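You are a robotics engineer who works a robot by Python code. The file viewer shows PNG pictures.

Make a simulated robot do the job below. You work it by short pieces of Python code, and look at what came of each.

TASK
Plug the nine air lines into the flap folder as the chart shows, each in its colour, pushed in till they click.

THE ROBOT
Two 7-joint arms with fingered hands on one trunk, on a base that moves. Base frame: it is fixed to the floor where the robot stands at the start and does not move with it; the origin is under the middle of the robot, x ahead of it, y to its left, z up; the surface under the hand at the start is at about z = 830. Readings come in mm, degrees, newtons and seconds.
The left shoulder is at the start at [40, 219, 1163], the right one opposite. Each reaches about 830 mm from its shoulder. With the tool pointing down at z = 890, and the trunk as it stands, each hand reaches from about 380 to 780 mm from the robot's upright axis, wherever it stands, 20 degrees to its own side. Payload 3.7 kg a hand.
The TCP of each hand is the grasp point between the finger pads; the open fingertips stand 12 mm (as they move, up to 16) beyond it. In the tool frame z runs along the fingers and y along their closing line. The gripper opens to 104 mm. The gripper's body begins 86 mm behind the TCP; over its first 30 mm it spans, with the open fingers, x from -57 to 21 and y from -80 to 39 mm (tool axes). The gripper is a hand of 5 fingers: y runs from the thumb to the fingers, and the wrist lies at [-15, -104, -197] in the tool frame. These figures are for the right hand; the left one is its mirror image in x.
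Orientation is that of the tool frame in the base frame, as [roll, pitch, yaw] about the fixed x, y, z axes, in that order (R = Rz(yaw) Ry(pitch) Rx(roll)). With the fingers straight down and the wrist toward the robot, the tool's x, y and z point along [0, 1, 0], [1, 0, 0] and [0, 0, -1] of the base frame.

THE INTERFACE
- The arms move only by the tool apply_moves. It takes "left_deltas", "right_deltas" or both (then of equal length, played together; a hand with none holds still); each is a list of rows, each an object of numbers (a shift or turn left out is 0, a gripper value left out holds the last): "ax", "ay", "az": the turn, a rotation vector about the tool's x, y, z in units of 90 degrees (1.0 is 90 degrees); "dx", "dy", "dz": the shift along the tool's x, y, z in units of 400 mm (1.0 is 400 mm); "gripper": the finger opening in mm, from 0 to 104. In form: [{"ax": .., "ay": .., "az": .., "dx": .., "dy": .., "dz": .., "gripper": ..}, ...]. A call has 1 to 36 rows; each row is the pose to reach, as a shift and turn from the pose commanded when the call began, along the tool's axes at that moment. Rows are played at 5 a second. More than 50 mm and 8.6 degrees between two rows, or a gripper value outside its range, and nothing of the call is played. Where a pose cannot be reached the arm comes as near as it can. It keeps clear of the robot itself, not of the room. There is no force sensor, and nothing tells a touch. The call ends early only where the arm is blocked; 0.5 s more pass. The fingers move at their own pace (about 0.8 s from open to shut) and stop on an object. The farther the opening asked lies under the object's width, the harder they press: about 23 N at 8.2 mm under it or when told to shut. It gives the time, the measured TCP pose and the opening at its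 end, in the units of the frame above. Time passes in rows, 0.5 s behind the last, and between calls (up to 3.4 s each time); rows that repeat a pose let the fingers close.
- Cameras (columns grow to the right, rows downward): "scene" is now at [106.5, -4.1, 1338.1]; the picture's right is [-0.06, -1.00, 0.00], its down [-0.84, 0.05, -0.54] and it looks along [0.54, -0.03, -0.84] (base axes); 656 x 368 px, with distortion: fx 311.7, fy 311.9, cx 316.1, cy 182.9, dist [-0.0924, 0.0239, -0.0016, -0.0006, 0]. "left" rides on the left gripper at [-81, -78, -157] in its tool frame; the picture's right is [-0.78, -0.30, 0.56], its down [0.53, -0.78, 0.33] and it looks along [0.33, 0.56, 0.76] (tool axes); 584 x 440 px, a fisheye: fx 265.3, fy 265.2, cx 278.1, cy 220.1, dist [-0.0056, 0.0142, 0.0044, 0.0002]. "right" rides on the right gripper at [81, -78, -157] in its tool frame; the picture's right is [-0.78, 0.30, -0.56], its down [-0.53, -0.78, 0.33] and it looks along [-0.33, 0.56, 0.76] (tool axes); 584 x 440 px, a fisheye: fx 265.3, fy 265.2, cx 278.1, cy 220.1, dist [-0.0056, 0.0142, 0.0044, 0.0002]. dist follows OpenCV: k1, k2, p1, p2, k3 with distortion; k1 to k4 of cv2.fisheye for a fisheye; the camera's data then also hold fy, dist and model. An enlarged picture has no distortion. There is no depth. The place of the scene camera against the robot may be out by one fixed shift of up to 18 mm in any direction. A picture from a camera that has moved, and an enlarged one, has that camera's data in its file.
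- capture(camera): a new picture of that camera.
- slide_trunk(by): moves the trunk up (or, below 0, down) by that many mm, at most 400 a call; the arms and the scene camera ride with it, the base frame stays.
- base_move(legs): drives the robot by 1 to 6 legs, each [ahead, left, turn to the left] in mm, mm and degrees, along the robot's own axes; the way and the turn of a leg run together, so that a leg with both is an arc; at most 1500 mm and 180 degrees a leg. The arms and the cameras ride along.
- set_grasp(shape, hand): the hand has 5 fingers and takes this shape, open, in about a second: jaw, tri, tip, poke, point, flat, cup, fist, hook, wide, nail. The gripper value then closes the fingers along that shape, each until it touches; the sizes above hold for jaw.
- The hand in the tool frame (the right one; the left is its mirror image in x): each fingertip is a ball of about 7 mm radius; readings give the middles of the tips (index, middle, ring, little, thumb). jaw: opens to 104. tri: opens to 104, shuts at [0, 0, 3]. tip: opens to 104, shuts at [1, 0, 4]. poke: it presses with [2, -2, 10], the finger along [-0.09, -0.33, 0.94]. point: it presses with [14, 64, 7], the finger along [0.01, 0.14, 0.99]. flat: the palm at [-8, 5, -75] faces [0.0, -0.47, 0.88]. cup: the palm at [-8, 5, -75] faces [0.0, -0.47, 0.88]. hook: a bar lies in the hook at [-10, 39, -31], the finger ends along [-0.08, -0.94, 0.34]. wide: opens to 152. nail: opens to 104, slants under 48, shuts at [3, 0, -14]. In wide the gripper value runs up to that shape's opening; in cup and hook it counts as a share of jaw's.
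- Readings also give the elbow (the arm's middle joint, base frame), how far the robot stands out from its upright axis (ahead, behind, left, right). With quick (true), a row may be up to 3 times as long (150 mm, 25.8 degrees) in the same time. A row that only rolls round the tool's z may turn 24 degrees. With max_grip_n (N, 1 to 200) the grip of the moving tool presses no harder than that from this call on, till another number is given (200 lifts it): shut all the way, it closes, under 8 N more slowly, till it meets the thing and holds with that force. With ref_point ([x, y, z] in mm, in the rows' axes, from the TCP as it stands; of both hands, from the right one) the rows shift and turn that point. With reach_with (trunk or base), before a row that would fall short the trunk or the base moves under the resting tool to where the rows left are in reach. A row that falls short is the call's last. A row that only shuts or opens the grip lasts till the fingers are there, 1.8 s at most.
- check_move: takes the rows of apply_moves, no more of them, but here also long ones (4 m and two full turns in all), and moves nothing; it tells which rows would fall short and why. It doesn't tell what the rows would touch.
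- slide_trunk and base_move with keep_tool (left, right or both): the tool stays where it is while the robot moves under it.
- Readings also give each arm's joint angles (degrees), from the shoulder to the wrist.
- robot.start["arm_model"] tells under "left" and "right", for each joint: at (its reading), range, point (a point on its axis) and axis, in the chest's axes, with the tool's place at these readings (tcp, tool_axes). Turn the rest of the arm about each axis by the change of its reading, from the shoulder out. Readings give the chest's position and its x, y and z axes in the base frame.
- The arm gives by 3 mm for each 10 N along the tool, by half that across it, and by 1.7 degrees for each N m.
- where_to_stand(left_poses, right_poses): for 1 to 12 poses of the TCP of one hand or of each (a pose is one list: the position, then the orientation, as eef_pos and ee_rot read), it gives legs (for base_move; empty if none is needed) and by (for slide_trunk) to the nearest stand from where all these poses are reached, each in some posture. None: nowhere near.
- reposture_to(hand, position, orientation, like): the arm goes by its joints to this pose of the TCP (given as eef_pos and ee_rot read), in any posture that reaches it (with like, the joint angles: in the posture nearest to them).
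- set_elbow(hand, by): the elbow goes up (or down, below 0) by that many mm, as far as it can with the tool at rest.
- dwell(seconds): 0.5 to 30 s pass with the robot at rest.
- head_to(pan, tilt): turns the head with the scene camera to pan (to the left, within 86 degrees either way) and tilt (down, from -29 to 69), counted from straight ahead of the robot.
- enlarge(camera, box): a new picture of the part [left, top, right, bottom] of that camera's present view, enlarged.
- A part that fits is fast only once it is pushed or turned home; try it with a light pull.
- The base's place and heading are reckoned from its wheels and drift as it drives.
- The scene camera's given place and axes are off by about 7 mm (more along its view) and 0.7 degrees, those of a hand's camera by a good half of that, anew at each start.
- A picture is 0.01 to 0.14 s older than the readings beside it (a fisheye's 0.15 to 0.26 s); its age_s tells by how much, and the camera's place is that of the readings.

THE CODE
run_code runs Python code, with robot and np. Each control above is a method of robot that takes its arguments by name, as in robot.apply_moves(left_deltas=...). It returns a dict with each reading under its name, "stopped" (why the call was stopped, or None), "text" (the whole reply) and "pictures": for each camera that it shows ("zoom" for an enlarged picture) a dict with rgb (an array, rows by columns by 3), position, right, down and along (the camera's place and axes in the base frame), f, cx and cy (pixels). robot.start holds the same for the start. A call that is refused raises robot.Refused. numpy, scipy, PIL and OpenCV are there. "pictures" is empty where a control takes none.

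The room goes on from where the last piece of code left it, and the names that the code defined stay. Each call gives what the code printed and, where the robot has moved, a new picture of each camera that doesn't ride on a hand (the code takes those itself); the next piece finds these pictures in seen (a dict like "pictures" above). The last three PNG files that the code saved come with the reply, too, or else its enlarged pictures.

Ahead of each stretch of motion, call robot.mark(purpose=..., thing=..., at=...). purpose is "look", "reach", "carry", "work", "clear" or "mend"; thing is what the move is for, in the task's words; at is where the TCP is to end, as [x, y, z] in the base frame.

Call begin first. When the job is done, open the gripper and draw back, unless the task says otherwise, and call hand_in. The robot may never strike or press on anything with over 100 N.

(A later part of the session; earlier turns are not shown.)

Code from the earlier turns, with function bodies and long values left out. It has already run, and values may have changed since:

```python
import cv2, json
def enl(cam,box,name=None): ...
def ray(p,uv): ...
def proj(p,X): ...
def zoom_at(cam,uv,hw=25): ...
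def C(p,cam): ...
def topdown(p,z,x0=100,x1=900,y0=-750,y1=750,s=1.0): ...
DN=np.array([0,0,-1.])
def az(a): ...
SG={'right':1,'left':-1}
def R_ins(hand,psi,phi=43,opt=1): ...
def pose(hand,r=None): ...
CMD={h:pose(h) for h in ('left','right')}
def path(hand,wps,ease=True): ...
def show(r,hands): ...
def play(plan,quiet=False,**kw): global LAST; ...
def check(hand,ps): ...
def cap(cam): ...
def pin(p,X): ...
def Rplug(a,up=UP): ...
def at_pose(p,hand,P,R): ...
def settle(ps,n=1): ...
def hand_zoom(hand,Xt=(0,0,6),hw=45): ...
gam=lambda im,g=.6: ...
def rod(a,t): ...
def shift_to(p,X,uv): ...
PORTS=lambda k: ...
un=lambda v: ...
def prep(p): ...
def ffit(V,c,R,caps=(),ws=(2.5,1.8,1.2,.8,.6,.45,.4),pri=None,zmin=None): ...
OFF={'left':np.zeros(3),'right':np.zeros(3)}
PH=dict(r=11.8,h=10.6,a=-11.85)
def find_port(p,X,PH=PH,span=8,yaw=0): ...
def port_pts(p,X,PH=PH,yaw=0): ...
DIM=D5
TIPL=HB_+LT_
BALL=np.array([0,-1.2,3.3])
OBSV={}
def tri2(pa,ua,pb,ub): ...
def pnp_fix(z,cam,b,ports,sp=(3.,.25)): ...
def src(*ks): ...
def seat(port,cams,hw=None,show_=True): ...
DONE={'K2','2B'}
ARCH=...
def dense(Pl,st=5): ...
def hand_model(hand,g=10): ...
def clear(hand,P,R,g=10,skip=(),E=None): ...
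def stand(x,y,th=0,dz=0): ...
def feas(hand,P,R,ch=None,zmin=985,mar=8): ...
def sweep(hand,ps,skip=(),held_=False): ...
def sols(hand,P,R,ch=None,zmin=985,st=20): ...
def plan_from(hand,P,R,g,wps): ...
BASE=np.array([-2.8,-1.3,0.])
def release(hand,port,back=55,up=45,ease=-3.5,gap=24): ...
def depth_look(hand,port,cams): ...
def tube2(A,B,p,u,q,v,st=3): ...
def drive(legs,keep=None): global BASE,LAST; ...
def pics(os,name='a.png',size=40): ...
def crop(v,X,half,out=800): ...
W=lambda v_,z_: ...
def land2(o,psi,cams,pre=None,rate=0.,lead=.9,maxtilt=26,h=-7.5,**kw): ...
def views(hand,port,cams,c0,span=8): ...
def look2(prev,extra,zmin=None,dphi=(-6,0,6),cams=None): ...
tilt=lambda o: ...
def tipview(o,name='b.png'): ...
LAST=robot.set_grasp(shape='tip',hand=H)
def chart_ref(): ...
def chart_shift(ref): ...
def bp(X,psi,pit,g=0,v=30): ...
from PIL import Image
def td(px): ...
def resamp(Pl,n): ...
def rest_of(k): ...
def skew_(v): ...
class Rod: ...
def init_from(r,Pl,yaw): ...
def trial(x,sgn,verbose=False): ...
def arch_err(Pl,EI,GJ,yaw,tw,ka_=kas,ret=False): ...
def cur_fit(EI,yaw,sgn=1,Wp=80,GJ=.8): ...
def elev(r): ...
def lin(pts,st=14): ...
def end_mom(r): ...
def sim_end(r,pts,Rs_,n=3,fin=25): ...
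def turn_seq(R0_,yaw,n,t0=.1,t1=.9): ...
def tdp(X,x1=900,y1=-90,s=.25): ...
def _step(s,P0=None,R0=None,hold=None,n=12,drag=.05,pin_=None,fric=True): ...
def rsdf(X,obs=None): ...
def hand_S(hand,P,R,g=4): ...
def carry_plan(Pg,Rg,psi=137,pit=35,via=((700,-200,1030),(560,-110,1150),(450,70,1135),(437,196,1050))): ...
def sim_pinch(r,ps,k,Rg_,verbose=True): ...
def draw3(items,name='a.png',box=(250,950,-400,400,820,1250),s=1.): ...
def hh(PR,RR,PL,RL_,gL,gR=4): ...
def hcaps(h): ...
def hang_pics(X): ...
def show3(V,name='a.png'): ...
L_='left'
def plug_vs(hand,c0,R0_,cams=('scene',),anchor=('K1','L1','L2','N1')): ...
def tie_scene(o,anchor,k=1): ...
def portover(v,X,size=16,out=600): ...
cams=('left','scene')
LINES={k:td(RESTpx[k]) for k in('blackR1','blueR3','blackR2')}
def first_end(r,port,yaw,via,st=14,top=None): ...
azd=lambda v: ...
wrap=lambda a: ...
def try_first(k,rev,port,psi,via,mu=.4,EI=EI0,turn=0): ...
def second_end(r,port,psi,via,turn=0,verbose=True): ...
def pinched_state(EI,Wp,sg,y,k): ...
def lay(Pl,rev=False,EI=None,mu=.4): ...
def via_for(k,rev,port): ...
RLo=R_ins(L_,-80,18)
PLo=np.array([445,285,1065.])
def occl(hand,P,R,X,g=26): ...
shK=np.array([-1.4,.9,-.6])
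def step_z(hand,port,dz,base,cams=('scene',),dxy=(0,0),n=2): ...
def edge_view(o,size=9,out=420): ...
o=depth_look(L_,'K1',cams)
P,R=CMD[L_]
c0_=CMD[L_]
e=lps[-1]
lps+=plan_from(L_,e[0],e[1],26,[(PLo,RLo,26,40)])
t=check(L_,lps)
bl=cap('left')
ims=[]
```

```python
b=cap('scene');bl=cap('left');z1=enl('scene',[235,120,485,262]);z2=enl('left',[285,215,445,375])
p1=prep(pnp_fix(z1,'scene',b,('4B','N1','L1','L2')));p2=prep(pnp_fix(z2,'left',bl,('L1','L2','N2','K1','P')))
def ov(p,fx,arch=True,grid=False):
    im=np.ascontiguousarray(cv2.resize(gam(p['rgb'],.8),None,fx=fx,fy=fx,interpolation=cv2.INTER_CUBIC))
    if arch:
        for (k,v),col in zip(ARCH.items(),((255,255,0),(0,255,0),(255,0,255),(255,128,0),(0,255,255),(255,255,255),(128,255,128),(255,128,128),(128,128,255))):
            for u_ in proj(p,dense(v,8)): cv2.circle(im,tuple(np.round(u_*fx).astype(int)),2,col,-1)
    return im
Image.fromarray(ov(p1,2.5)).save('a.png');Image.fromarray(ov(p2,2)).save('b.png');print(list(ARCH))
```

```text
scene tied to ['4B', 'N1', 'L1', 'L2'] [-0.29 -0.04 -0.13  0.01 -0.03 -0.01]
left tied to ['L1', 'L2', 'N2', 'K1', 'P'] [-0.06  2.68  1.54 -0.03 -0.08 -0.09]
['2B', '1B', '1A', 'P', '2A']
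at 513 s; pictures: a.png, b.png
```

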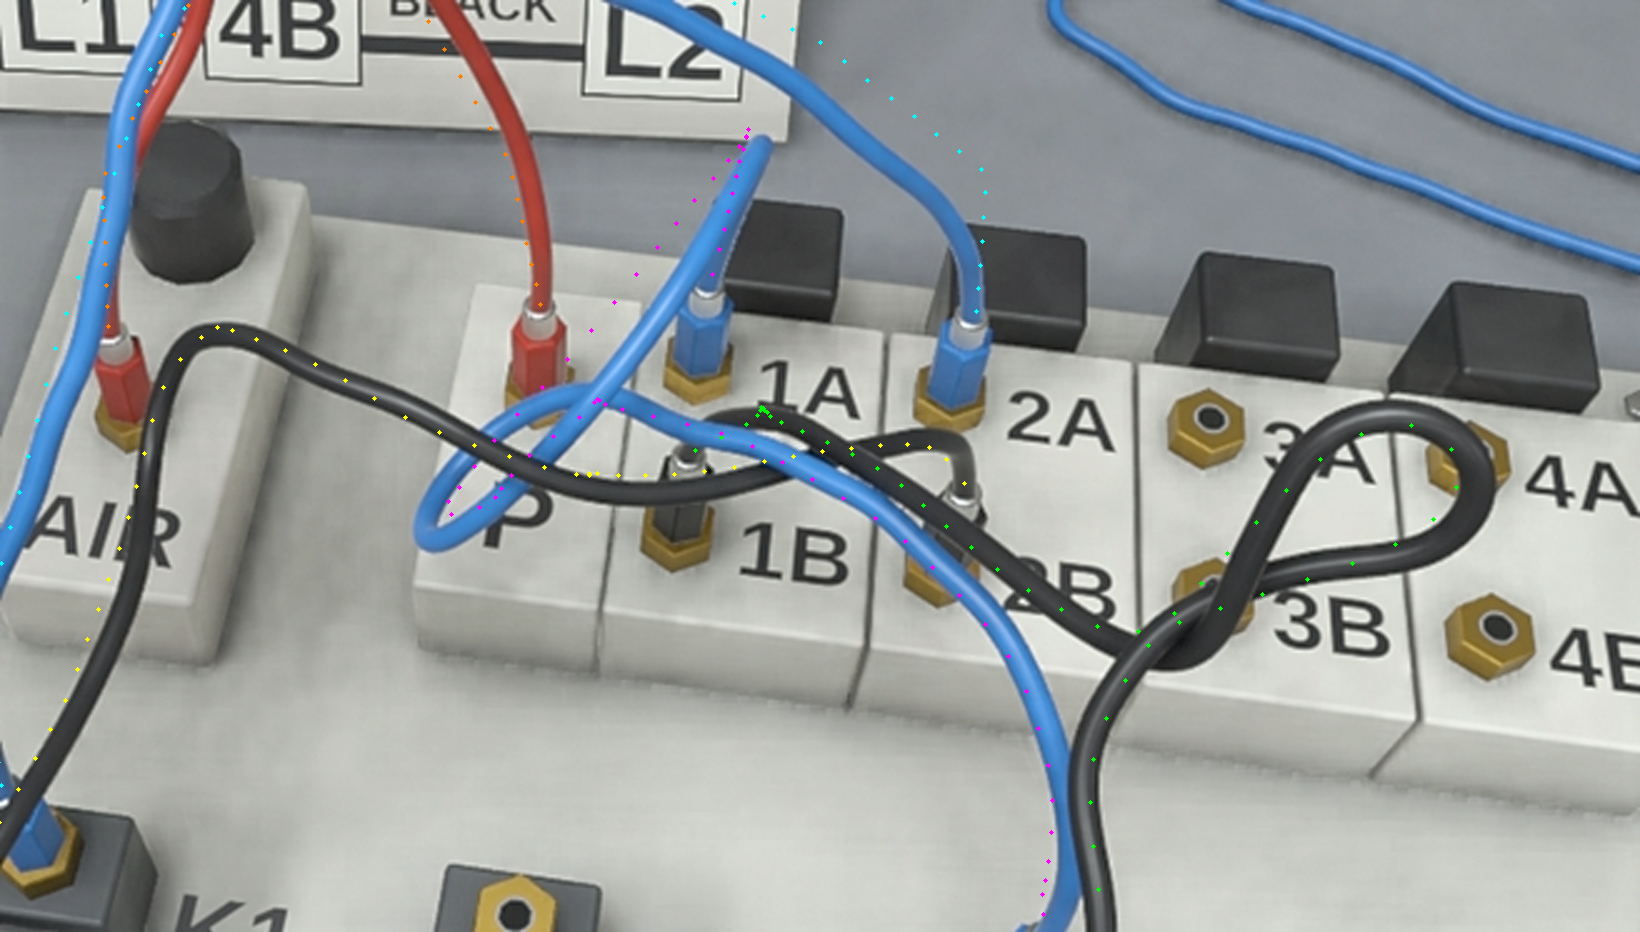

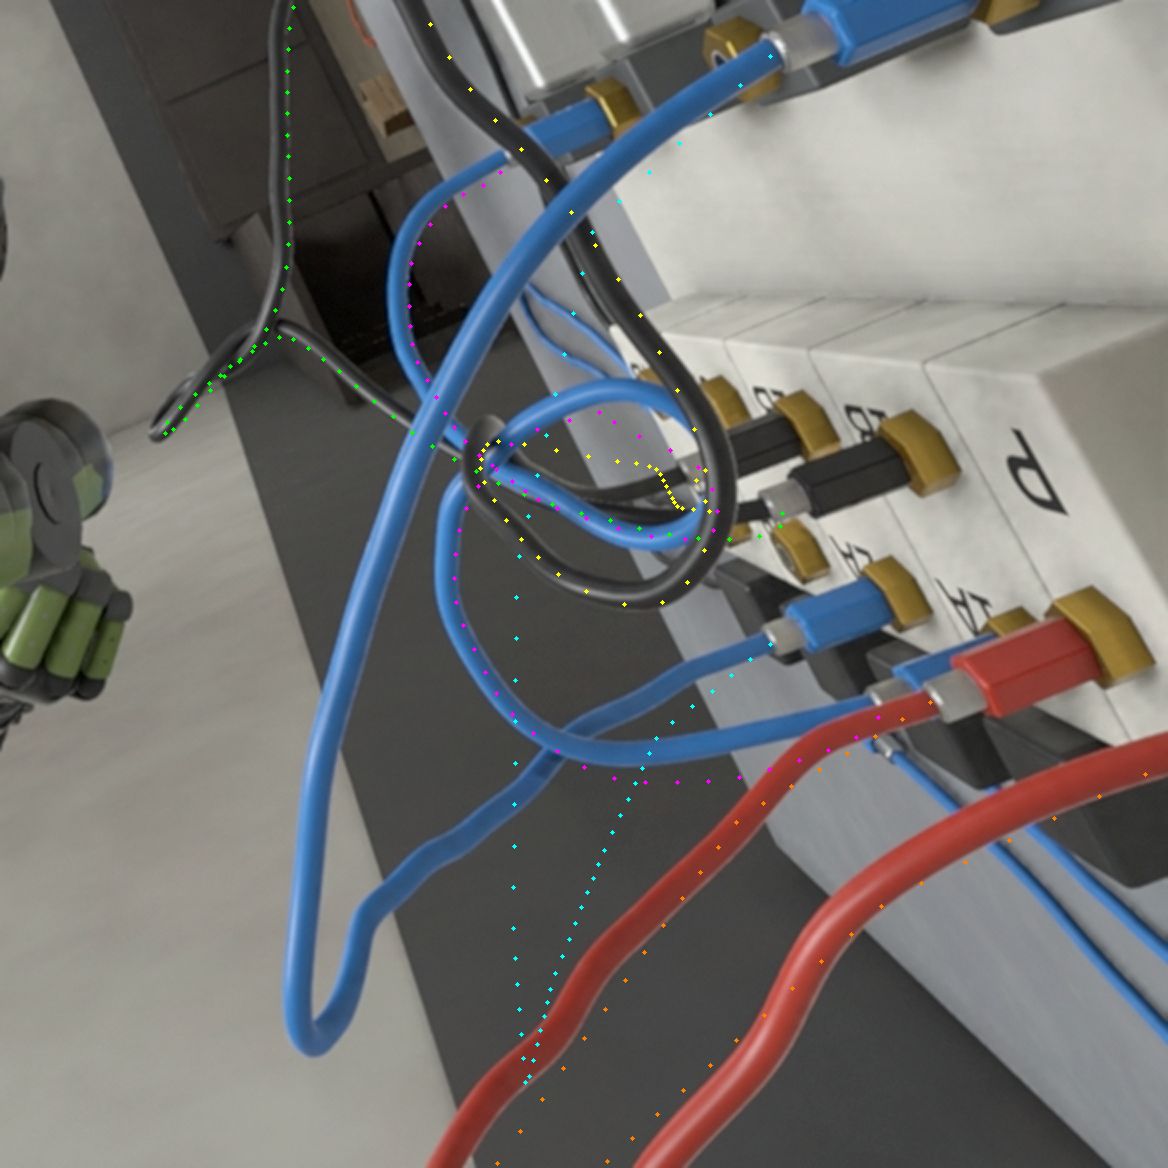

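```python
top=lambda k:PORTS(k)+[0,0,36]
u=np.array([(963,490),(962,455),(935,440),(880,447),(810,463),(730,484),(650,491),(580,482),(510,460),(440,428),(370,392),(300,362),(240,335),(200,338),(170,375),(152,440),(143,520),(125,600),(85,690),(35,780),(5,828)])/2.5
v=np.array([(690,470),(640,488),(590,493),(550,478),(515,445),(492,420),(473,440),(472,480),(495,520),(540,570),(600,598),(660,598),(710,555),(730,490),(715,420),(680,370),(620,305),(580,245),(545,175),(500,125),(450,80),(410,10)])/2
old=dense(ARCH['2B'],3);E_=old[np.argmin(np.linalg.norm(proj(p2,old)-v[-1],axis=1))];T_=tube2(top('2B'),E_,p1,u,p2,v);ARCH['2B']=np.vstack([T_,old[np.argmin(np.linalg.norm(old-E_,axis=1))+1:]])
u=np.array([(707,290),(720,240),(748,175),(763,143),(735,205),(690,275),(640,340),(595,398),(540,455),(490,505),(450,536),(428,532),(435,495),(475,452),(530,412),(580,393),(630,405),(700,428),(780,450),(860,495),(930,555),(1000,640),(1045,740),(1065,830),(1066,900),(1045,935)])/2.5
v=np.array([(870,705),(790,728),(700,747),(610,754),(540,735),(490,690),(455,620),(443,540),(455,485),(500,440),(560,402),(620,388),(680,405),(712,460),(705,515),(660,540),(610,528),(550,495),(490,462),(440,420),(408,365),(397,290),(408,230),(450,190),(505,160)])/2
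ARCH['1A']=tube2(top('1A'),top('M1'),p1,u,p2,v)
apx=tri2(C(b,'scene'),np.array([277.,91.]),p2,np.array([315,1048])/2);m1=tri2(p1,np.array([800,85])/2.5,p2,np.array([470,820])/2);m2=tri2(p1,np.array([60,420])/2.5,p2,np.array([440,380])/2)
ARCH['2A']=np.array([top('2A'),top('2A')+[5,3,40],m1,apx,(apx+m2)/2+[0,12,10],m2,top('K1')+[4,0,40],top('K1')])
res=[]
for hand in('left','right'):
  for opt in(1,-1):
    for psi in range(-180,180,10):
      for pit in(20,30,40,50,60,70):
        R_=R_ins(hand,psi,pit,opt);P_=PORTS('1B')+[0,0,31]-R_@BALL;cl=clear(hand,P_,R_,22,skip=());
        if cl[0]>4: res.append((cl[3],round(cl[2]),round(cl[1]),round(cl[0]),hand,opt,psi,pit))
DONE.discard('1B');res2=[]
for x in sorted(res)[:260]:
    R_=R_ins(x[4],x[6],x[7],x[5]);P_=PORTS('1B')+[0,0,31]-R_@BALL;pl=clear(x[4],P_,R_,22)[1]
    if pl>3: res2.append(x[:2]+(round(pl),)+x[3:])
DONE.add('1B');print(*res2[:30],sep='\n')
```

```text
length 373 miss 0.5 max 10.0 [[500, -46, 922], [493, -26, 954], [479, 8, 970], [469, 45, 981], [478, 81, 994], [497, 116, 997], [514, 141, 976], [485, 154, 956], [446, 160, 962], [410, 173, 971]]
length 488 miss 0.4 max 1.3 [[568, 11, 923], [563, 8, 962], [548, 8, 999], [515, 23, 1011], [485, 48, 1001], [473, 73, 974], [488, 87, 944], [509, 59, 954], [491, 29, 972], [466, -1, 983], [434, -24, 984], [401, -38, 967], [386, -43, 932]]
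[ 570.87  111.45 1081.4 ] [0.6 0.6]
[ 553.68    1.63 1025.27] [7.6 7.6]
[ 469.61  163.06 1005.56] [7.8 7.8]
(0, 2, 7, 27, 'left', -1, 60, 30)
(0, 3, 18, 11, 'left', -1, -60, 20)
(0, 4, 6, 15, 'left', -1, 60, 20)
(0, 7, 24, 35, 'right', -1, 0, 30)
(0, 8, 14, 20, 'right', -1, 10, 20)
(0, 12, 23, 29, 'right', -1, 0, 20)
(5, 0, 7, 33, 'left', -1, 50, 30)
(5, 0, 16, 35, 'right', -1, 10, 30)
(10, -1, 3, 12, 'left', -1, 150, 30)
(10, 0, 6, 20, 'right', -1, 20, 20)
(15, -1, 6, 8, 'left', 1, 80, 20)
(15, -1, 11, 30, 'left', 1, 90, 30)
(20, -3, 18, 24, 'left', -1, -60, 30)
(20, -3, 23, 15, 'left', -1, -50, 20)
(25, -5, 25, 37, 'right', -1, 0, 40)
(30, -8, 8, 37, 'left', 1, -180, 40)
(35, -7, 6, 26, 'left', -1, 160, 40)
(35, -6, 11, 39, 'left', -1, 60, 40)
(40, -11, 30, 38, 'right', -1, -10, 40)
(40, -6, 15, 30, 'left', 1, 80, 30)
(45, -12, 29, 19, 'left', -1, -40, 20)
(45, -10, 14, 30, 'left', 1, -170, 40)
(45, -8, 12, 13, 'left', -1, -30, 20)
(50, -13, 9, 26, 'right', -1, -70, 20)
(50, -11, 11, 39, 'right', 1, -120, 60)
(50, -3, 6, 40, 'right', -1, -180, 50)
(55, -8, 5, 10, 'left', 1, -170, 30)
(55, -7, 7, 34, 'right', -1, 170, 40)
(60, -15, 7, 38, 'left', -1, 150, 50)
(60, -12, 15, 40, 'right', 1, -70, 60)
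at 513 s; pictures: none, as the robot has not moved
```

```python
def seam(k,cam,bb=None,hw=30,out=380,half=17):
    bb=bb or cap(cam);X=PORTS(k);z=prep(C(zoom_at(cam,proj(C(bb,cam),X+[0,0,10]),hw),cam));uv,q=find_port(z,X,span=12);z=shift_to(z,X,uv) if q>.22 else z
    pri=lambda c_,R_:np.r_[((c_+R_[:,0]*((X[2]-6-c_[2])/R_[2,0]))-X)[:2]/.12,R_[:2,0]/.03]
    res=[ffit([z],X-DN*(TIPL+d),Rplug(DN,az(ro)),(),ws=(1.5,1,.7,.5,.4,.35),pri=pri) for d in(-12.5,-14.5) for ro in(0,15,30,45)];c,Rr,s_,cost=max(res,key=lambda x:x[2])
    im,M_=crop(z,X+[0,0,8],half,out);T=lambda P_:(pin(z,P_)*M_[0,0]+M_[:,2]).round().astype(int)
    for u_ in (port_pts(z,X)[0][:90:2]*M_[0,0]+M_[:,2]).round().astype(int): cv2.circle(im,tuple(u_),1,(0,255,0),-1)
    for sg in(1,-1):
        for j in range(6): cv2.circle(im,tuple(T((c+sg*Rr[:,0]*DIM['hb']+DIM['rb']*(np.cos(j*np.pi/3)*Rr[:,1]+np.sin(j*np.pi/3)*Rr[:,2]))[None])[0]),2,(255,255,0) if sg>0 else (255,0,255),-1)
    d=(c+Rr[:,0]*TIPL-X)[2];cv2.putText(im,'%s %.1f'%(k,d),(5,20),0,.7,(255,0,0),2);print(k,cam,'%.2f'%d,Rr[:,0].round(2),cost,round(q,2));return d,im
def tile(ims,n=5):
    ims=list(ims)+[np.zeros_like(ims[0])]*(-len(ims)%n);return np.vstack([np.hstack(ims[i:i+n]) for i in range(0,len(ims),n)])
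Image.fromarray(tile([seam(k,'left',bl)[1] for k in('1B','2B','2A','P','AIR','K1','K2','M1','M2','1A')])).save('a.png')
```

```text
1B left -13.07 [ 0.03  0.01 -1.  ] [(103, 143)] 0.52
2B left -13.05 [ 0.02 -0.   -1.  ] [(67, 128)] 0.46
2A left -13.56 [ 0.02  0.01 -1.  ] [(83, 120)] 0.44
P left -14.09 [-0.   -0.02 -1.  ] [(102, 141)] 0.42
AIR left -14.42 [ 0.01  0.02 -1.  ] [(109, 175)] 0.4
K1 left -13.70 [-0.   -0.03 -1.  ] [(152, 213)] 0.49
K2 left -14.33 [ 0.    0.04 -1.  ] [(135, 212)] 0.41
M1 left -13.54 [-0.01 -0.01 -1.  ] [(73, 134)] 0.32
M2 left -13.80 [-0.05  0.01 -1.  ] [(77, 130)] 0.56
1A left -14.54 [-0.02  0.   -1.  ] [(59, 133)] 0.18
at 513 s; pictures: a.png
```

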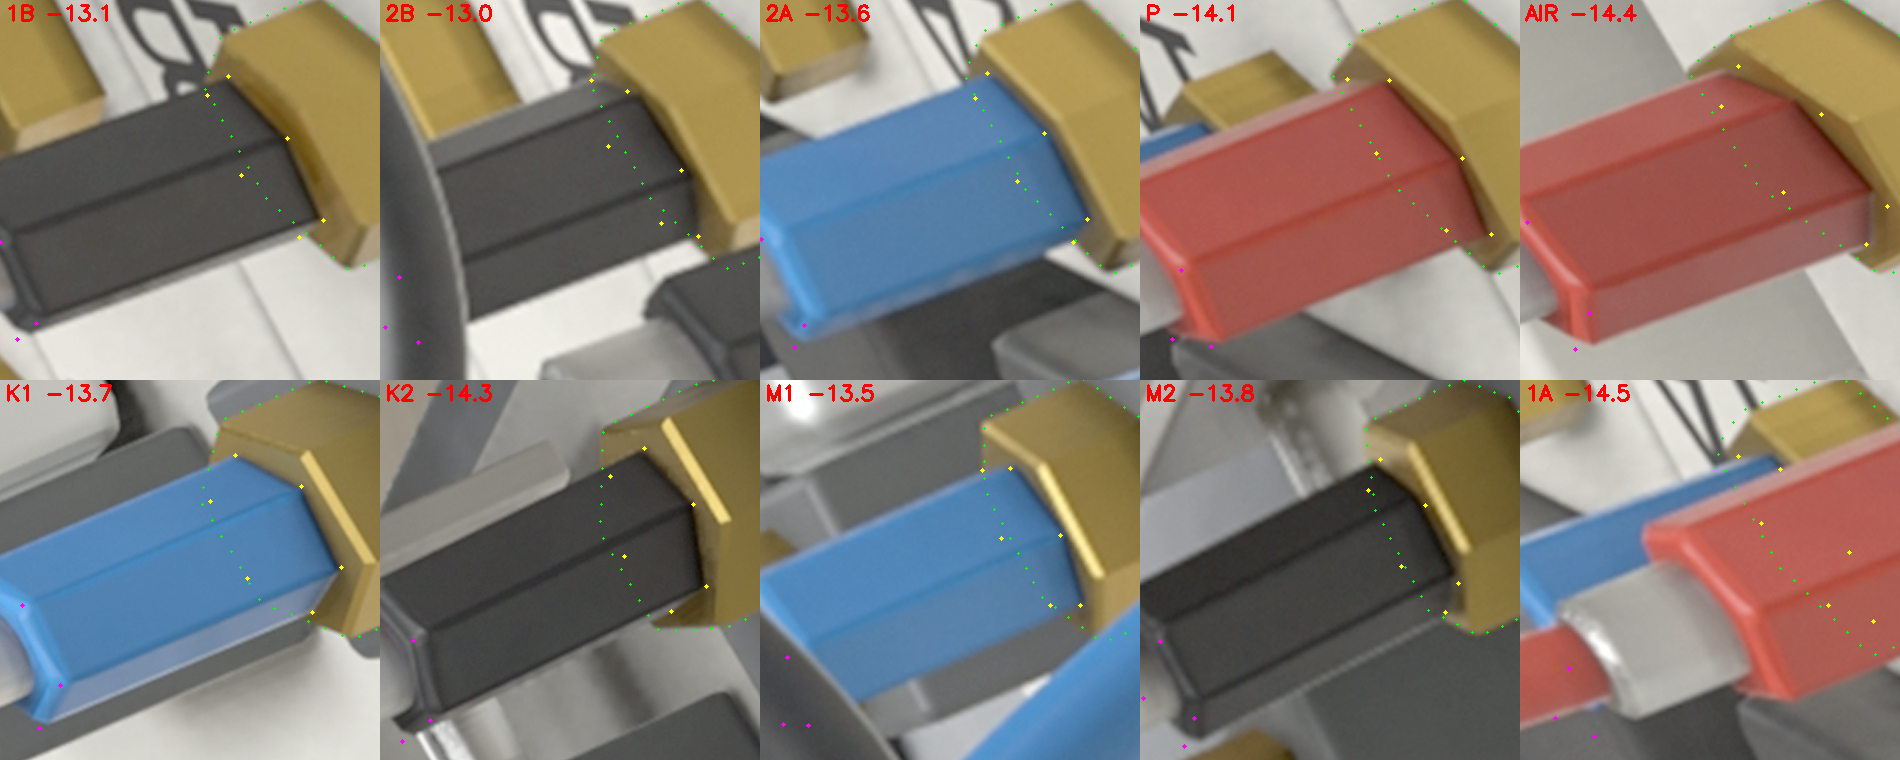

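```python
DONE.discard('1B');A1B=ARCH['1B'].copy();res=[]
stands={'now':None,'next':stand(20,-20,0,7),'back':stand(20,100,0,7)}
for opt in(1,-1):
    for psi in range(-80,41,5):
        for pit in(15,20,25,30,35):
            for ro in(-15,0,15):
                R_=rod(az(psi),np.radians(ro))@R_ins(L_,psi,pit,opt);P_=PORTS('1B')+[0,0,31]-R_@BALL;cl=clear(L_,P_,R_,20)
                if cl[0]>5 and cl[1]>5: res.append((round(cl[2]),cl[3],round(cl[1]),round(cl[0]),opt,psi,pit,ro))
DONE.add('1B')
for opt in(1,-1):
    for x in sorted([x for x in res if x[4]==opt and x[7]==0],key=lambda x:(-x[0]+x[1]/8))[:9]+sorted([x for x in res if x[4]==opt and x[7]!=0],key=lambda x:(-x[0]+x[1]/8))[:4]:
        R_=rod(az(x[5]),np.radians(x[7]))@R_ins(L_,x[5],x[6],opt);P_=PORTS('1B')+[0,0,31]-R_@BALL;print(x,[len(feas(L_,P_,R_,ch)) for ch in stands.values()])
ims=[]
for opt,psi,pit in((-1,-58,22),(1,0,30),(1,-25,28)):
    R_=R_ins(L_,psi,pit,opt);P_=PORTS('1B')+[0,0,31]-R_@BALL;S=hand_model(L_,20);ims.append(draw3([(np.c_[P_+S[:,:3]@R_.T,S[:,3]],(0,160,0),1)],None,box=(230,630,-130,270,820,1130),s=1.5))
Image.fromarray(np.hstack(ims)).save('a.png')
```

```text
(-8, 130, 28, 28, 1, -5, 30, 0) [7, 9, 8]
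(-10, 125, 28, 15, 1, -5, 25, 0) [7, 8, 7]
(-8, 145, 24, 22, 1, 0, 30, 0) [8, 7, 8]
(-9, 140, 31, 35, 1, -10, 30, 0) [7, 10, 8]
(-11, 140, 32, 12, 1, -10, 20, 0) [6, 9, 9]
(-12, 135, 31, 24, 1, -10, 25, 0) [7, 8, 7]
(-11, 145, 34, 35, 1, -15, 30, 0) [7, 12, 10]
(-10, 155, 24, 36, 1, 0, 35, 0) [8, 8, 8]
(-11, 150, 28, 36, 1, -5, 35, 0) [8, 9, 8]
(3, 0, 31, 21, 1, -10, 15, 15) [6, 8, 7]
(0, 5, 28, 10, 1, -5, 15, 15) [6, 6, 7]
(-2, 10, 34, 28, 1, -15, 20, 15) [7, 10, 8]
(-2, 25, 33, 17, 1, -15, 15, 15) [6, 8, 7]
(3, 0, 19, 11, -1, -60, 20, 0) [4, 6, 4]
(2, 0, 22, 6, -1, -55, 15, 0) [3, 8, 4]
(1, 0, 19, 17, -1, -60, 25, 0) [2, 3, 3]
(0, 0, 21, 12, -1, -55, 20, 0) [3, 3, 3]
(-1, 10, 21, 19, -1, -55, 25, 0) [2, 2, 3]
(-2, 15, 24, 9, -1, -50, 15, 0) [1, 6, 4]
(-3, 20, 19, 24, -1, -60, 30, 0) [3, 2, 4]
(-3, 30, 21, 25, -1, -55, 30, 0) [2, 3, 4]
(-4, 25, 24, 15, -1, -50, 20, 0) [0, 4, 3]
(6, 0, 24, 11, -1, -50, 15, -15) [4, 3, 4]
(4, 0, 21, 9, -1, -55, 20, -15) [4, 3, 4]
(4, 0, 19, 13, -1, -55, 25, -15) [3, 3, 3]
(4, 0, 26, 16, -1, -45, 15, -15) [2, 3, 5]
at 513 s; pictures: a.png
```

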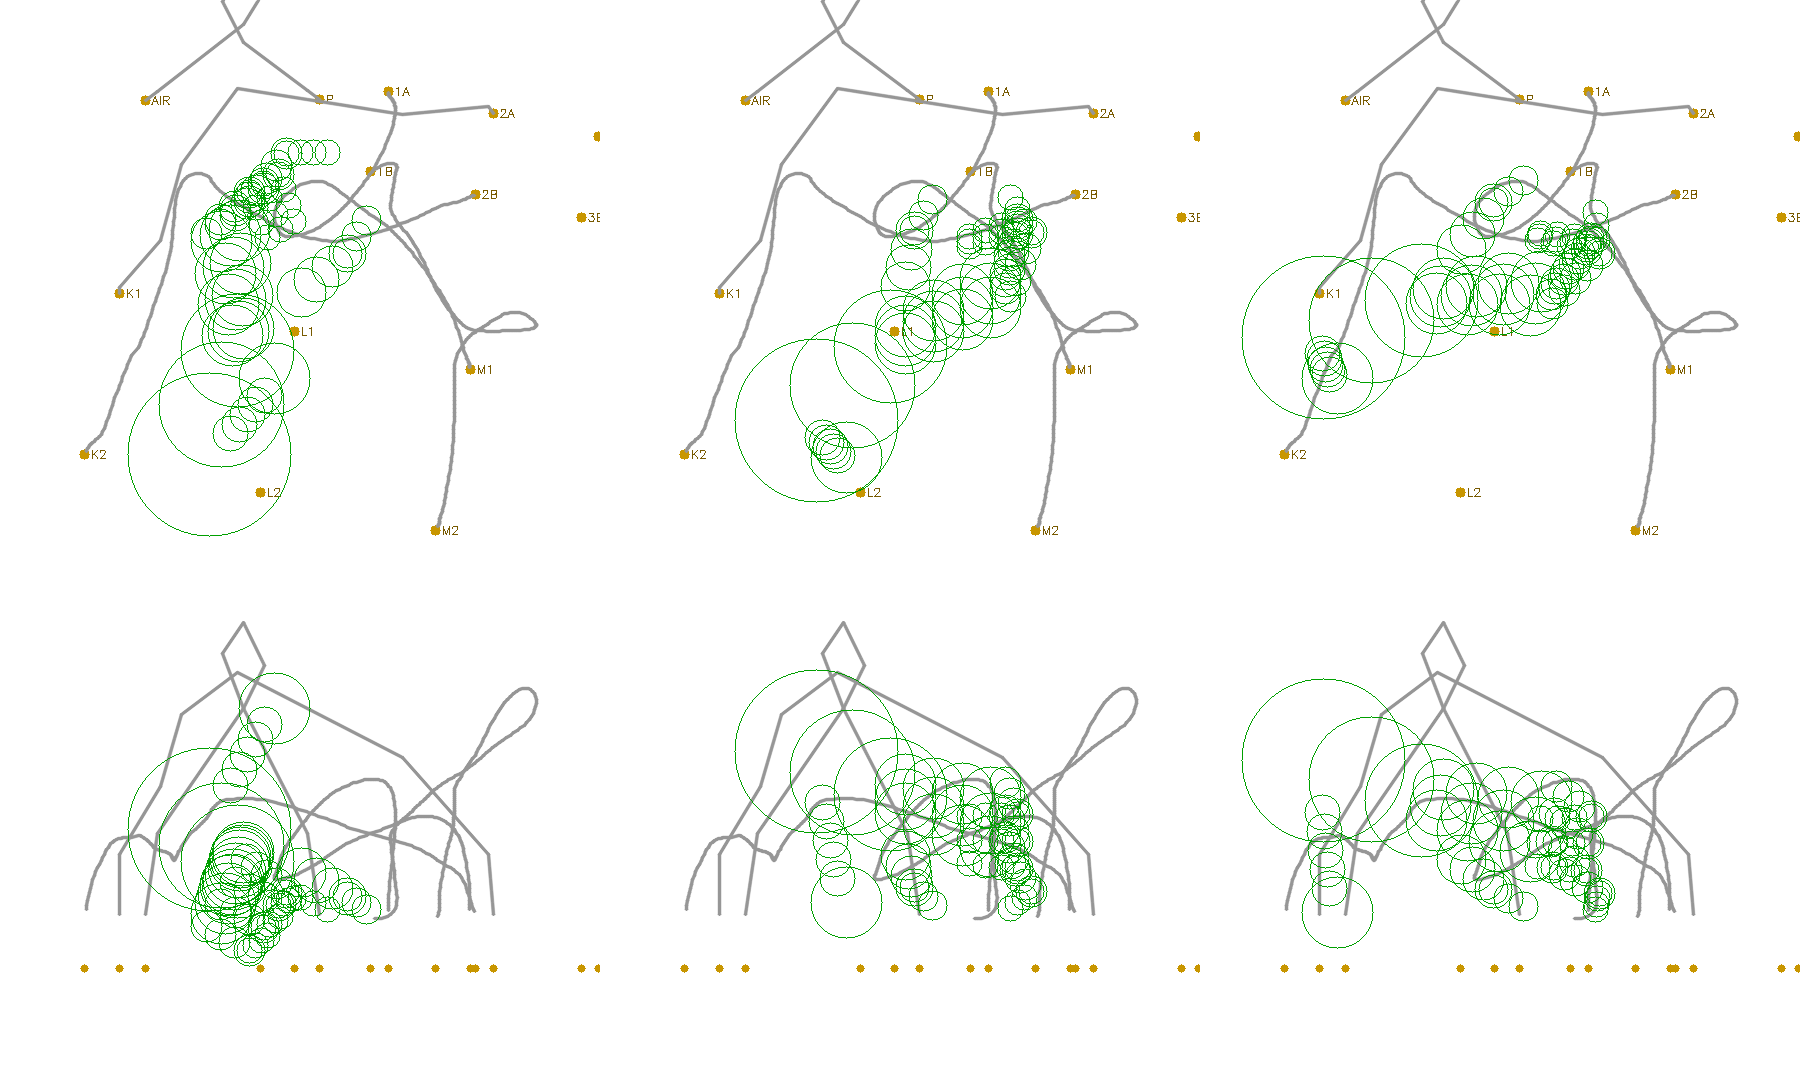

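```python
robot.mark(purpose='reach',thing='black air line plug in port 1B, then the black line for 3B-N1',at=[310,165,1065])
T=drive([[-134,-120,0]]);print(BASE,LAST['chest position'])
for k in LINES: LINES[k]=np.array([T(np.r_[p,827])[:2] for p in LINES[k]])
b=cap('scene');Image.fromarray(topdown(C(b,'scene'),827,120,950,-750,450,1.0)).save('a.png')
```

```text
base [ -1.3 -18.6  -0.2] [-1.2, -22.0, 1176.0] None
left t 514.6 pos [ 307.6  164.2 1064.1] err [-2.7 -0.4 -1. ] rot err 0.68 gap 26.4 q [ 71.  78. -75. 112. -20.  85.  10.] elbow [124.2, 502.0, 1153.4] chest z 1176.0
right t 514.6 pos [ 263.8 -325.6 1132. ] err [ 1.3  0.6 -0.1] rot err 0.65 gap 24.0 q [ 52.  89. -35. 106. 149. -94. -14.] elbow [56.7, -558.8, 1179.2] chest z 1176.0
drift [-0.69 -1.46 -0.18 -0.09] {'3As': np.float64(0.1), '3Bs': np.float64(0.2), '4As': np.float64(0.1), '4Bs': np.float64(0.2), 'L1s': np.float64(0.0), 'L2s': np.float64(0.1), 'N1s': np.float64(0.1), 'N2s': np.float64(0.2)}
[ -1.3 -18.6  -0.2] [-1.2, -22.0, 1176.0]
at 515 s; pictures: scene, a.png
```

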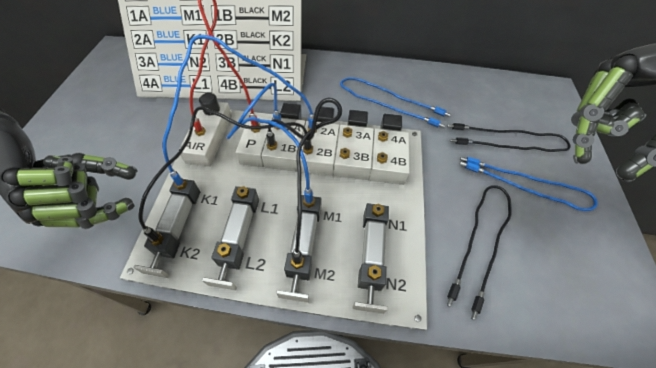

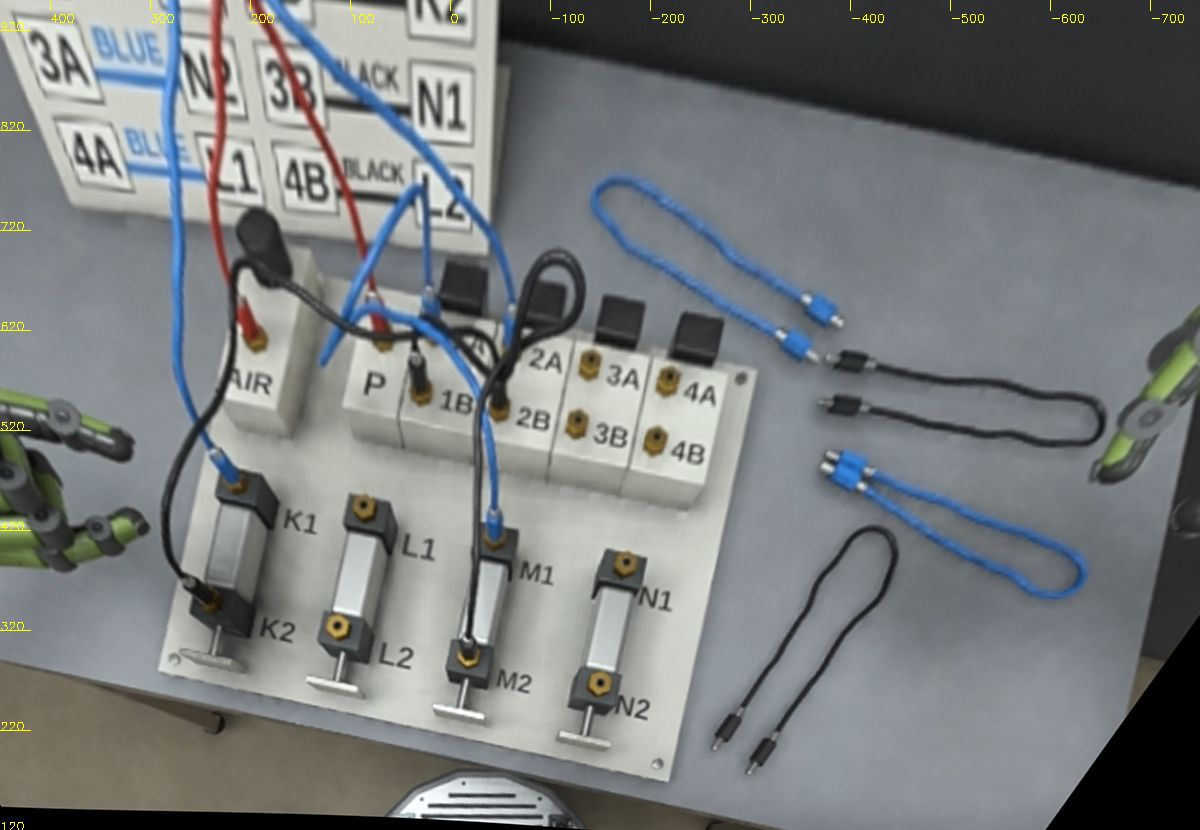

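```python
X=PORTS('1B');ARCH['1B']=np.vstack([top('1B'),A1B[np.linalg.norm(A1B-top('1B'),axis=1)>14]]) if np.linalg.norm(A1B[0]-top('1B'))<40 else ARCH['1B']
DONE.discard('1B')
for psi,pit,ro in((-10,21,5),(-12,19,8),(-8,22,0),(-14,18,6)):
    R_=rod(az(psi),np.radians(ro))@R_ins(L_,psi,pit);P_=X+[0,0,32]-R_@BALL;print(psi,pit,ro,[np.round(clear(L_,P_+d,R_,22)).tolist() for d in(np.array([0,0,-6]),0,-az(psi)*25,-az(psi)*50+[0,0,6],-az(psi)*62+[0,0,50])])
R1B=rod(az(-10),np.radians(5))@R_ins(L_,-10,20);P1B=X+[0,0,32]-R1B@BALL-OFF[L_]-shK;f=az(-10)
sols(L_,P1B,R1B,st=15);sols(L_,P1B-f*60+[0,0,40],R1B,st=15)
wps=[(P1B-f*100+[0,50,140],R_ins(L_,-35,24),24),(P1B-f*66+[0,0,66],R1B,22,35),(P1B-f*56+[0,0,12],R1B,22,25),(P1B-f*30+[0,0,1],R1B,22,16),(P1B-f*14,R1B,22,10)]
ps=settle(path(L_,wps));print(len(ps),check(L_,ps));sweep(L_,ps);DONE.add('1B')
```

```text
-10 21 5 [[15.0, 30.0, -4.0, 50.0], [19.0, 30.0, -7.0, 65.0], [17.0, 41.0, 1.0, 0.0], [22.0, 35.0, 17.0, 0.0], [59.0, 55.0, 20.0, 0.0]]
-12 19 8 [[20.0, 31.0, -3.0, 30.0], [23.0, 31.0, -5.0, 30.0], [23.0, 32.0, 5.0, 0.0], [28.0, 33.0, 20.0, 0.0], [61.0, 45.0, 19.0, 0.0]]
-8 22 0 [[7.0, 29.0, -7.0, 120.0], [12.0, 29.0, -10.0, 105.0], [7.0, 42.0, 1.0, 0.0], [14.0, 35.0, 18.0, 0.0], [53.0, 58.0, 17.0, 0.0]]
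-14 18 6 [[19.0, 33.0, -15.0, 75.0], [22.0, 33.0, -11.0, 85.0], [22.0, 26.0, -5.0, 40.0], [24.0, 25.0, 8.0, 0.0], [56.0, 34.0, 18.0, 0.0]]
   [ 51.  46. -77. 115.  10. -25. -28.] [ 226.  409. 1034.]
   [ 69.  46. -99. 115. -11. -25.   3.] [ 256.  410. 1090.]
   [  85.   42. -119.  115.  -28.  -30.   30.] [ 284.  395. 1146.]
   [  97.   35. -135.  115.  -37.  -37.   50.] [ 306.  364. 1198.]
   [  85.   42. -119.  115.  152.   30. -150.] [ 284.  395. 1146.]
   [  97.   35. -135.  115.  143.   37. -130.] [ 306.  364. 1198.]
   [ 36.  48. -58. 131.  20. -37. -44.] [ 177.  422. 1002.]
   [ 55.  53. -81. 131.   6. -34. -20.] [ 210.  437. 1062.]
   [  77.   52. -105.  131.  -10.  -34.    5.] [ 241.  435. 1124.]
   [  95.   46. -126.  131.  -23.  -38.   28.] [ 269.  414. 1185.]
   [  95.   46. -126.  131.  157.   38. -152.] [ 269.  414. 1185.]
16 every row is in reach
left 
hard  99 99 99 99 99 99 99 96 82 55 35 21 16 15 16 16
plugs 99 99 99 99 99 99 79 61 59 54 39 36 39 41 35 35
arch  89 88 86 86 80 74 59 42 25 19 19 16 6 0 -5 -5
tips  90 90 88 87 80 69 46 25 7 8 27 35 26 16 9 9
at 515 s; pictures: scene
```

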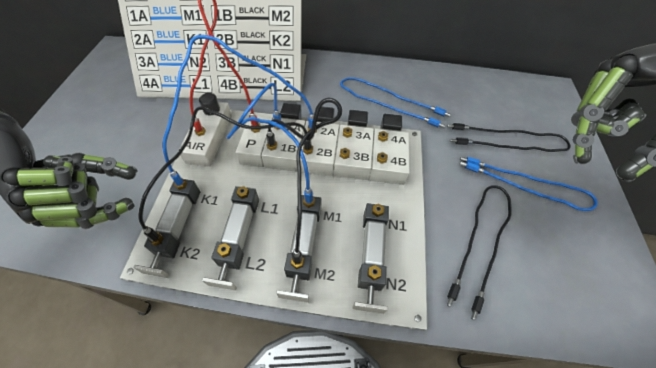

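```python
robot.mark(purpose='mend',thing='black air line plug in port 1B, press fully home',at=list(P1B))
r=play({L_:ps[:-3]+ps[-3:-2]*1});print(clear(L_,CMD[L_][0],CMD[L_][1],22,E=np.array(LAST['left_elbow'])))
OBSV['scene']=cap('scene');OBSV['right']=cap('right');o=depth_look(L_,'1B',('left','scene'));print(o['sh'],o['ct']-BALL);pics([o],size=36)
Image.fromarray(cv2.resize(cap('left')['rgb'],(1168,880),interpolation=cv2.INTER_CUBIC)).save('b.png')
```

```text
left t 518.6 pos [486.7  22.  915.5] err [-3.94 -1.19 -2.1 ] rot err 0.60 gap 23.5 q [  31.   42.  -56.  121. -157.   32.  126.] elbow [174.4, 400.4, 972.4] chest z 1176.7
(np.float64(15.26486587524414), np.float64(28.987871959207865), np.float64(-0.5003277508490029), 10)
depth -12.9 axis [ 0.03  0.   -1.  ] [(119, 131), (7, 67)] q [0.34 0.3 ] tips [ -1.5  19.1   2.9   0.3 -19.    3.1] along [-15.5, -20.1] phi 22
[-2.29 -3.71 -1.64] [-8.78 -2.9  28.24]
at 519 s; pictures: scene, a.png, b.png
```

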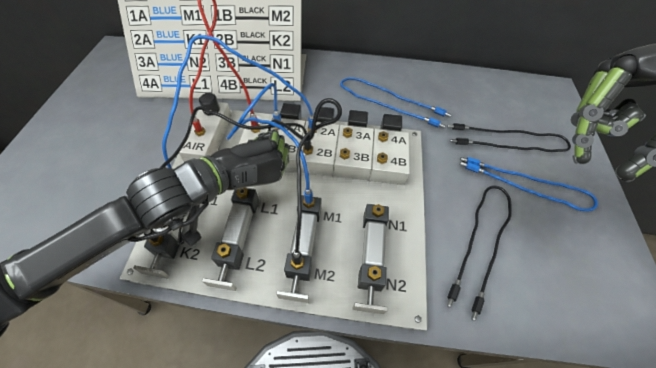

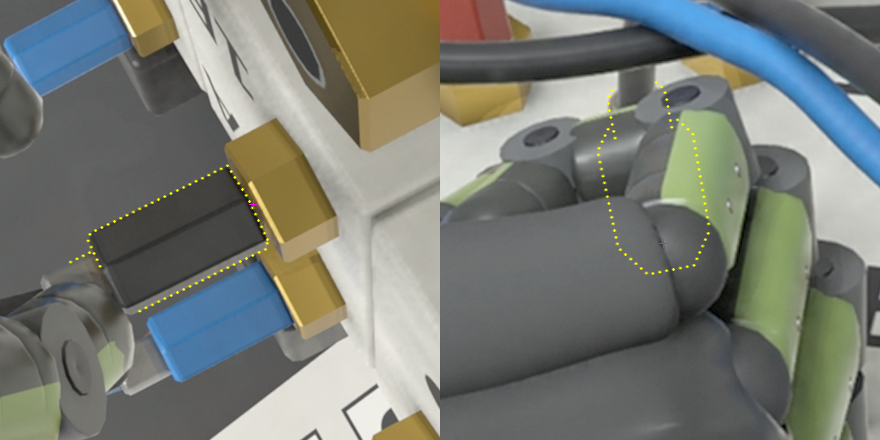

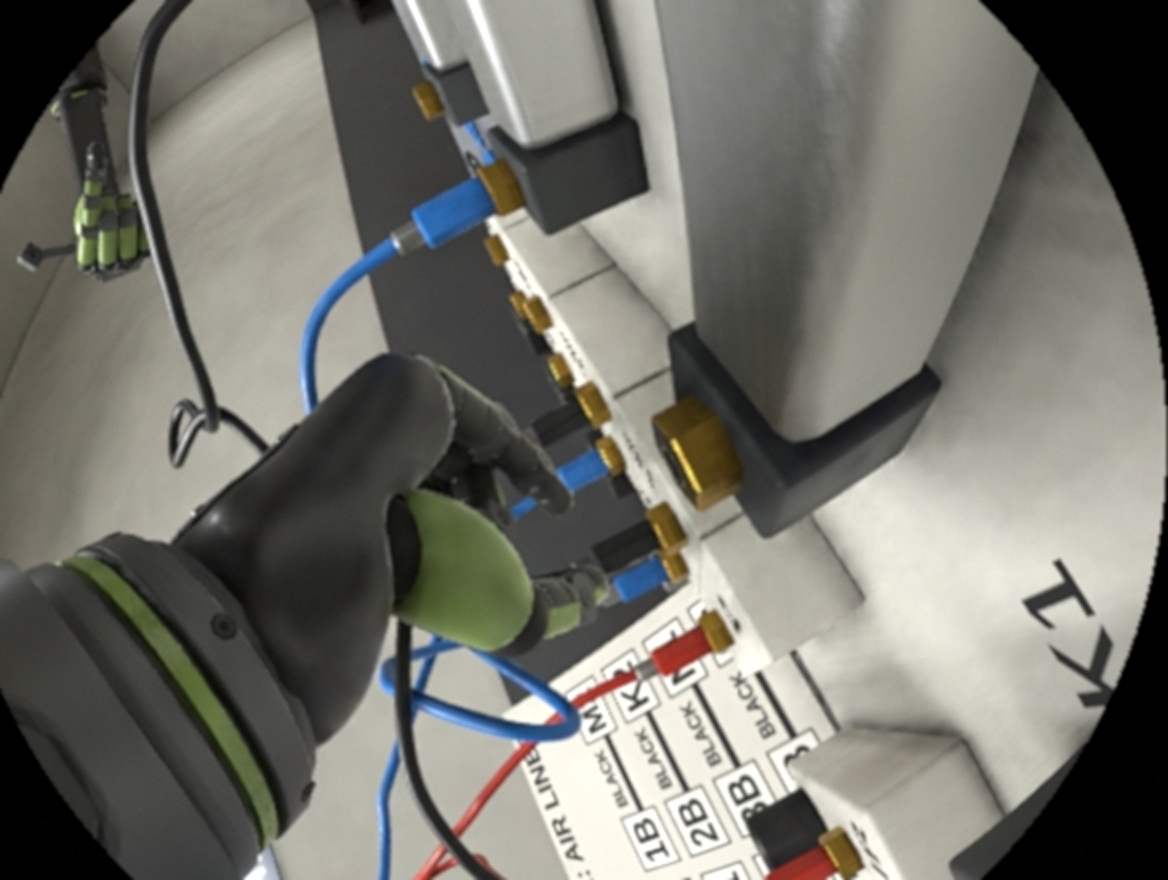

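```python
r=robot.set_elbow(hand='left',by=110);LAST=r;show(r,['left'])
def hand_shift(hand,ports,span=9,qmin=.3):
    """where the hand really is, from the ports that its camera sees"""
    P,R=CMD[hand];P=P+OFF[hand];A=[];B=[];used=[]
    for k in ports:
        p=prep(C(at_pose(hand_zoom(hand,R.T@(PORTS(k)-P),55 if np.linalg.norm(PORTS(k)-P-R@np.array([81*SG[hand],-78,-157.]))<130 else 40),hand,P,R),hand));uv,q=find_port(p,PORTS(k),span=span)
        if q>qmin:
            d=ray(p,uv);N=np.eye(3)-np.outer(d,d);s=N@(PORTS(k)-p['position']);w=1/(.3+np.linalg.norm(PORTS(k)-p['position'])*.003);A.append(N*w);B.append(s*w);used.append((k,round(q,2),s.round(1).tolist()))
    x=np.linalg.lstsq(np.vstack(A+[np.eye(3)/3]),np.concatenate(B+[np.zeros(3)]),rcond=None)[0];print(used,'->',x.round(1));return x
sh=hand_shift(L_,('1B','P','M1','2B','L1','N1'),span=10,qmin=.25);print(pose(L_)[0]-CMD[L_][0]-OFF[L_])
Image.fromarray(cv2.resize(enl('scene',[100,120,330,290])['rgb'],None,fx=2,fy=2,interpolation=cv2.INTER_CUBIC)).save('a.png')
```

```text
left t 519.3 pos [486.5  22.2 914.7] err [-4.14 -0.99 -2.9 ] rot err 0.70 gap 23.5 q [  36.   45.  -62.  121. -162.   30.  134.] elbow [185.8, 408.6, 993.4] chest z 1176.5
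[('1B', 0.32, [-2.4, -3.8, -1.9]), ('P', 0.52, [-1.4, -4.1, -1.5]), ('M1', 0.31, [-4.3, -1.2, -2.7]), ('2B', 0.35, [-3.7, -3.4, -2.6]), ('L1', 0.54, [-2.3, -2.7, -2.0]), ('N1', 0.51, [-5.4, -0.5, -3.8])] -> [-4.  -2.4 -2.1]
[-3.09 -1.58 -4.1 ]
at 519 s; pictures: scene, a.png
```

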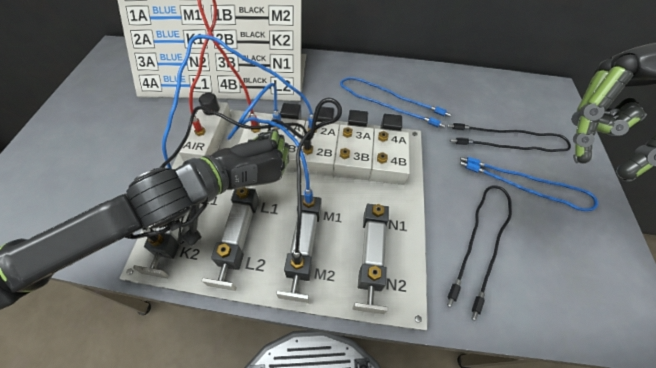

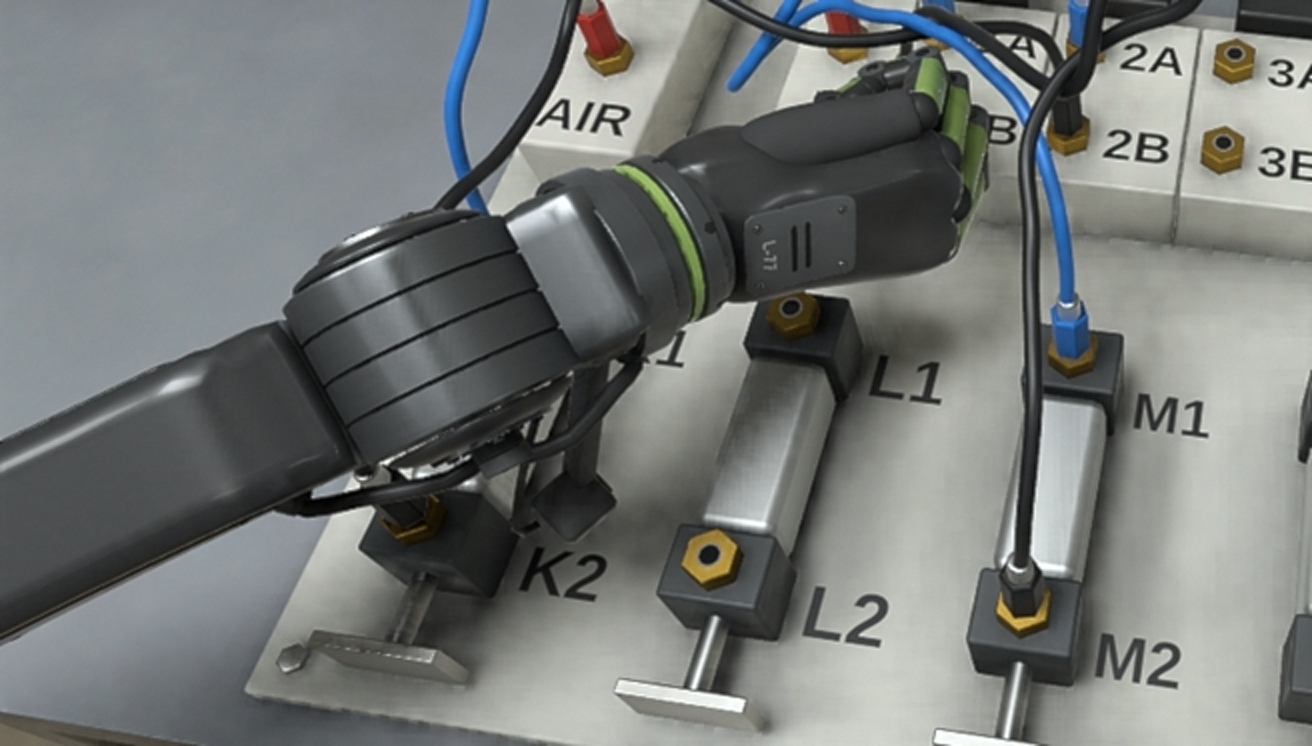

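```python
R=CMD[L_][1];Xf=X+[-1.,0,32.3];Pn=Xf-R@BALL-OFF[L_]-sh
r=play({L_:settle(path(L_,[(Pn,R,22,10)]))});sh2=hand_shift(L_,('1B','P','M1','2B','L1','N1'),span=10,qmin=.25)
ft=np.array(LAST['left_fingertips']);m=Pn+OFF[L_]+sh2+R@ft[[0,4]].mean(0);print('collar from the tips',(Xf-m).round(1),ft[[0,4]])
o=depth_look(L_,'1B',('left',));pics([o],size=36);tipview(o)
```

```text
left t 520.2 pos [512.7  20.1 917.5] err [-2.93 -2.21 -1.32] rot err 0.67 gap 23.5 q [  38.   42.  -61.  116. -155.   29.  128.] elbow [202.3, 399.3, 986.8] chest z 1176.2
[('1B', 0.33, [-2.8, -4.0, -1.1]), ('P', 0.5, [-1.7, -4.6, -1.2]), ('M1', 0.29, [-5.4, -0.9, -2.6]), ('2B', 0.39, [-4.4, -3.5, -2.0]), ('L1', 0.39, [-3.0, -2.4, -1.9]), ('N1', 0.51, [-6.4, -0.1, -3.6])] -> [-4.7 -2.1 -1.8]
collar from the tips [1.4 0.8 0.2] [[ -1.5  19.1   2.9]
 [  0.3 -19.    3.1]]
depth -13.0 axis [ 0.03  0.01 -1.  ] [(189, 213)] q [0.35] tips [ -1.5  19.1   2.9   0.3 -19.    3.1] along [-16.3, -20.8] phi 21
at 521 s; pictures: scene, a.png, b.png
```

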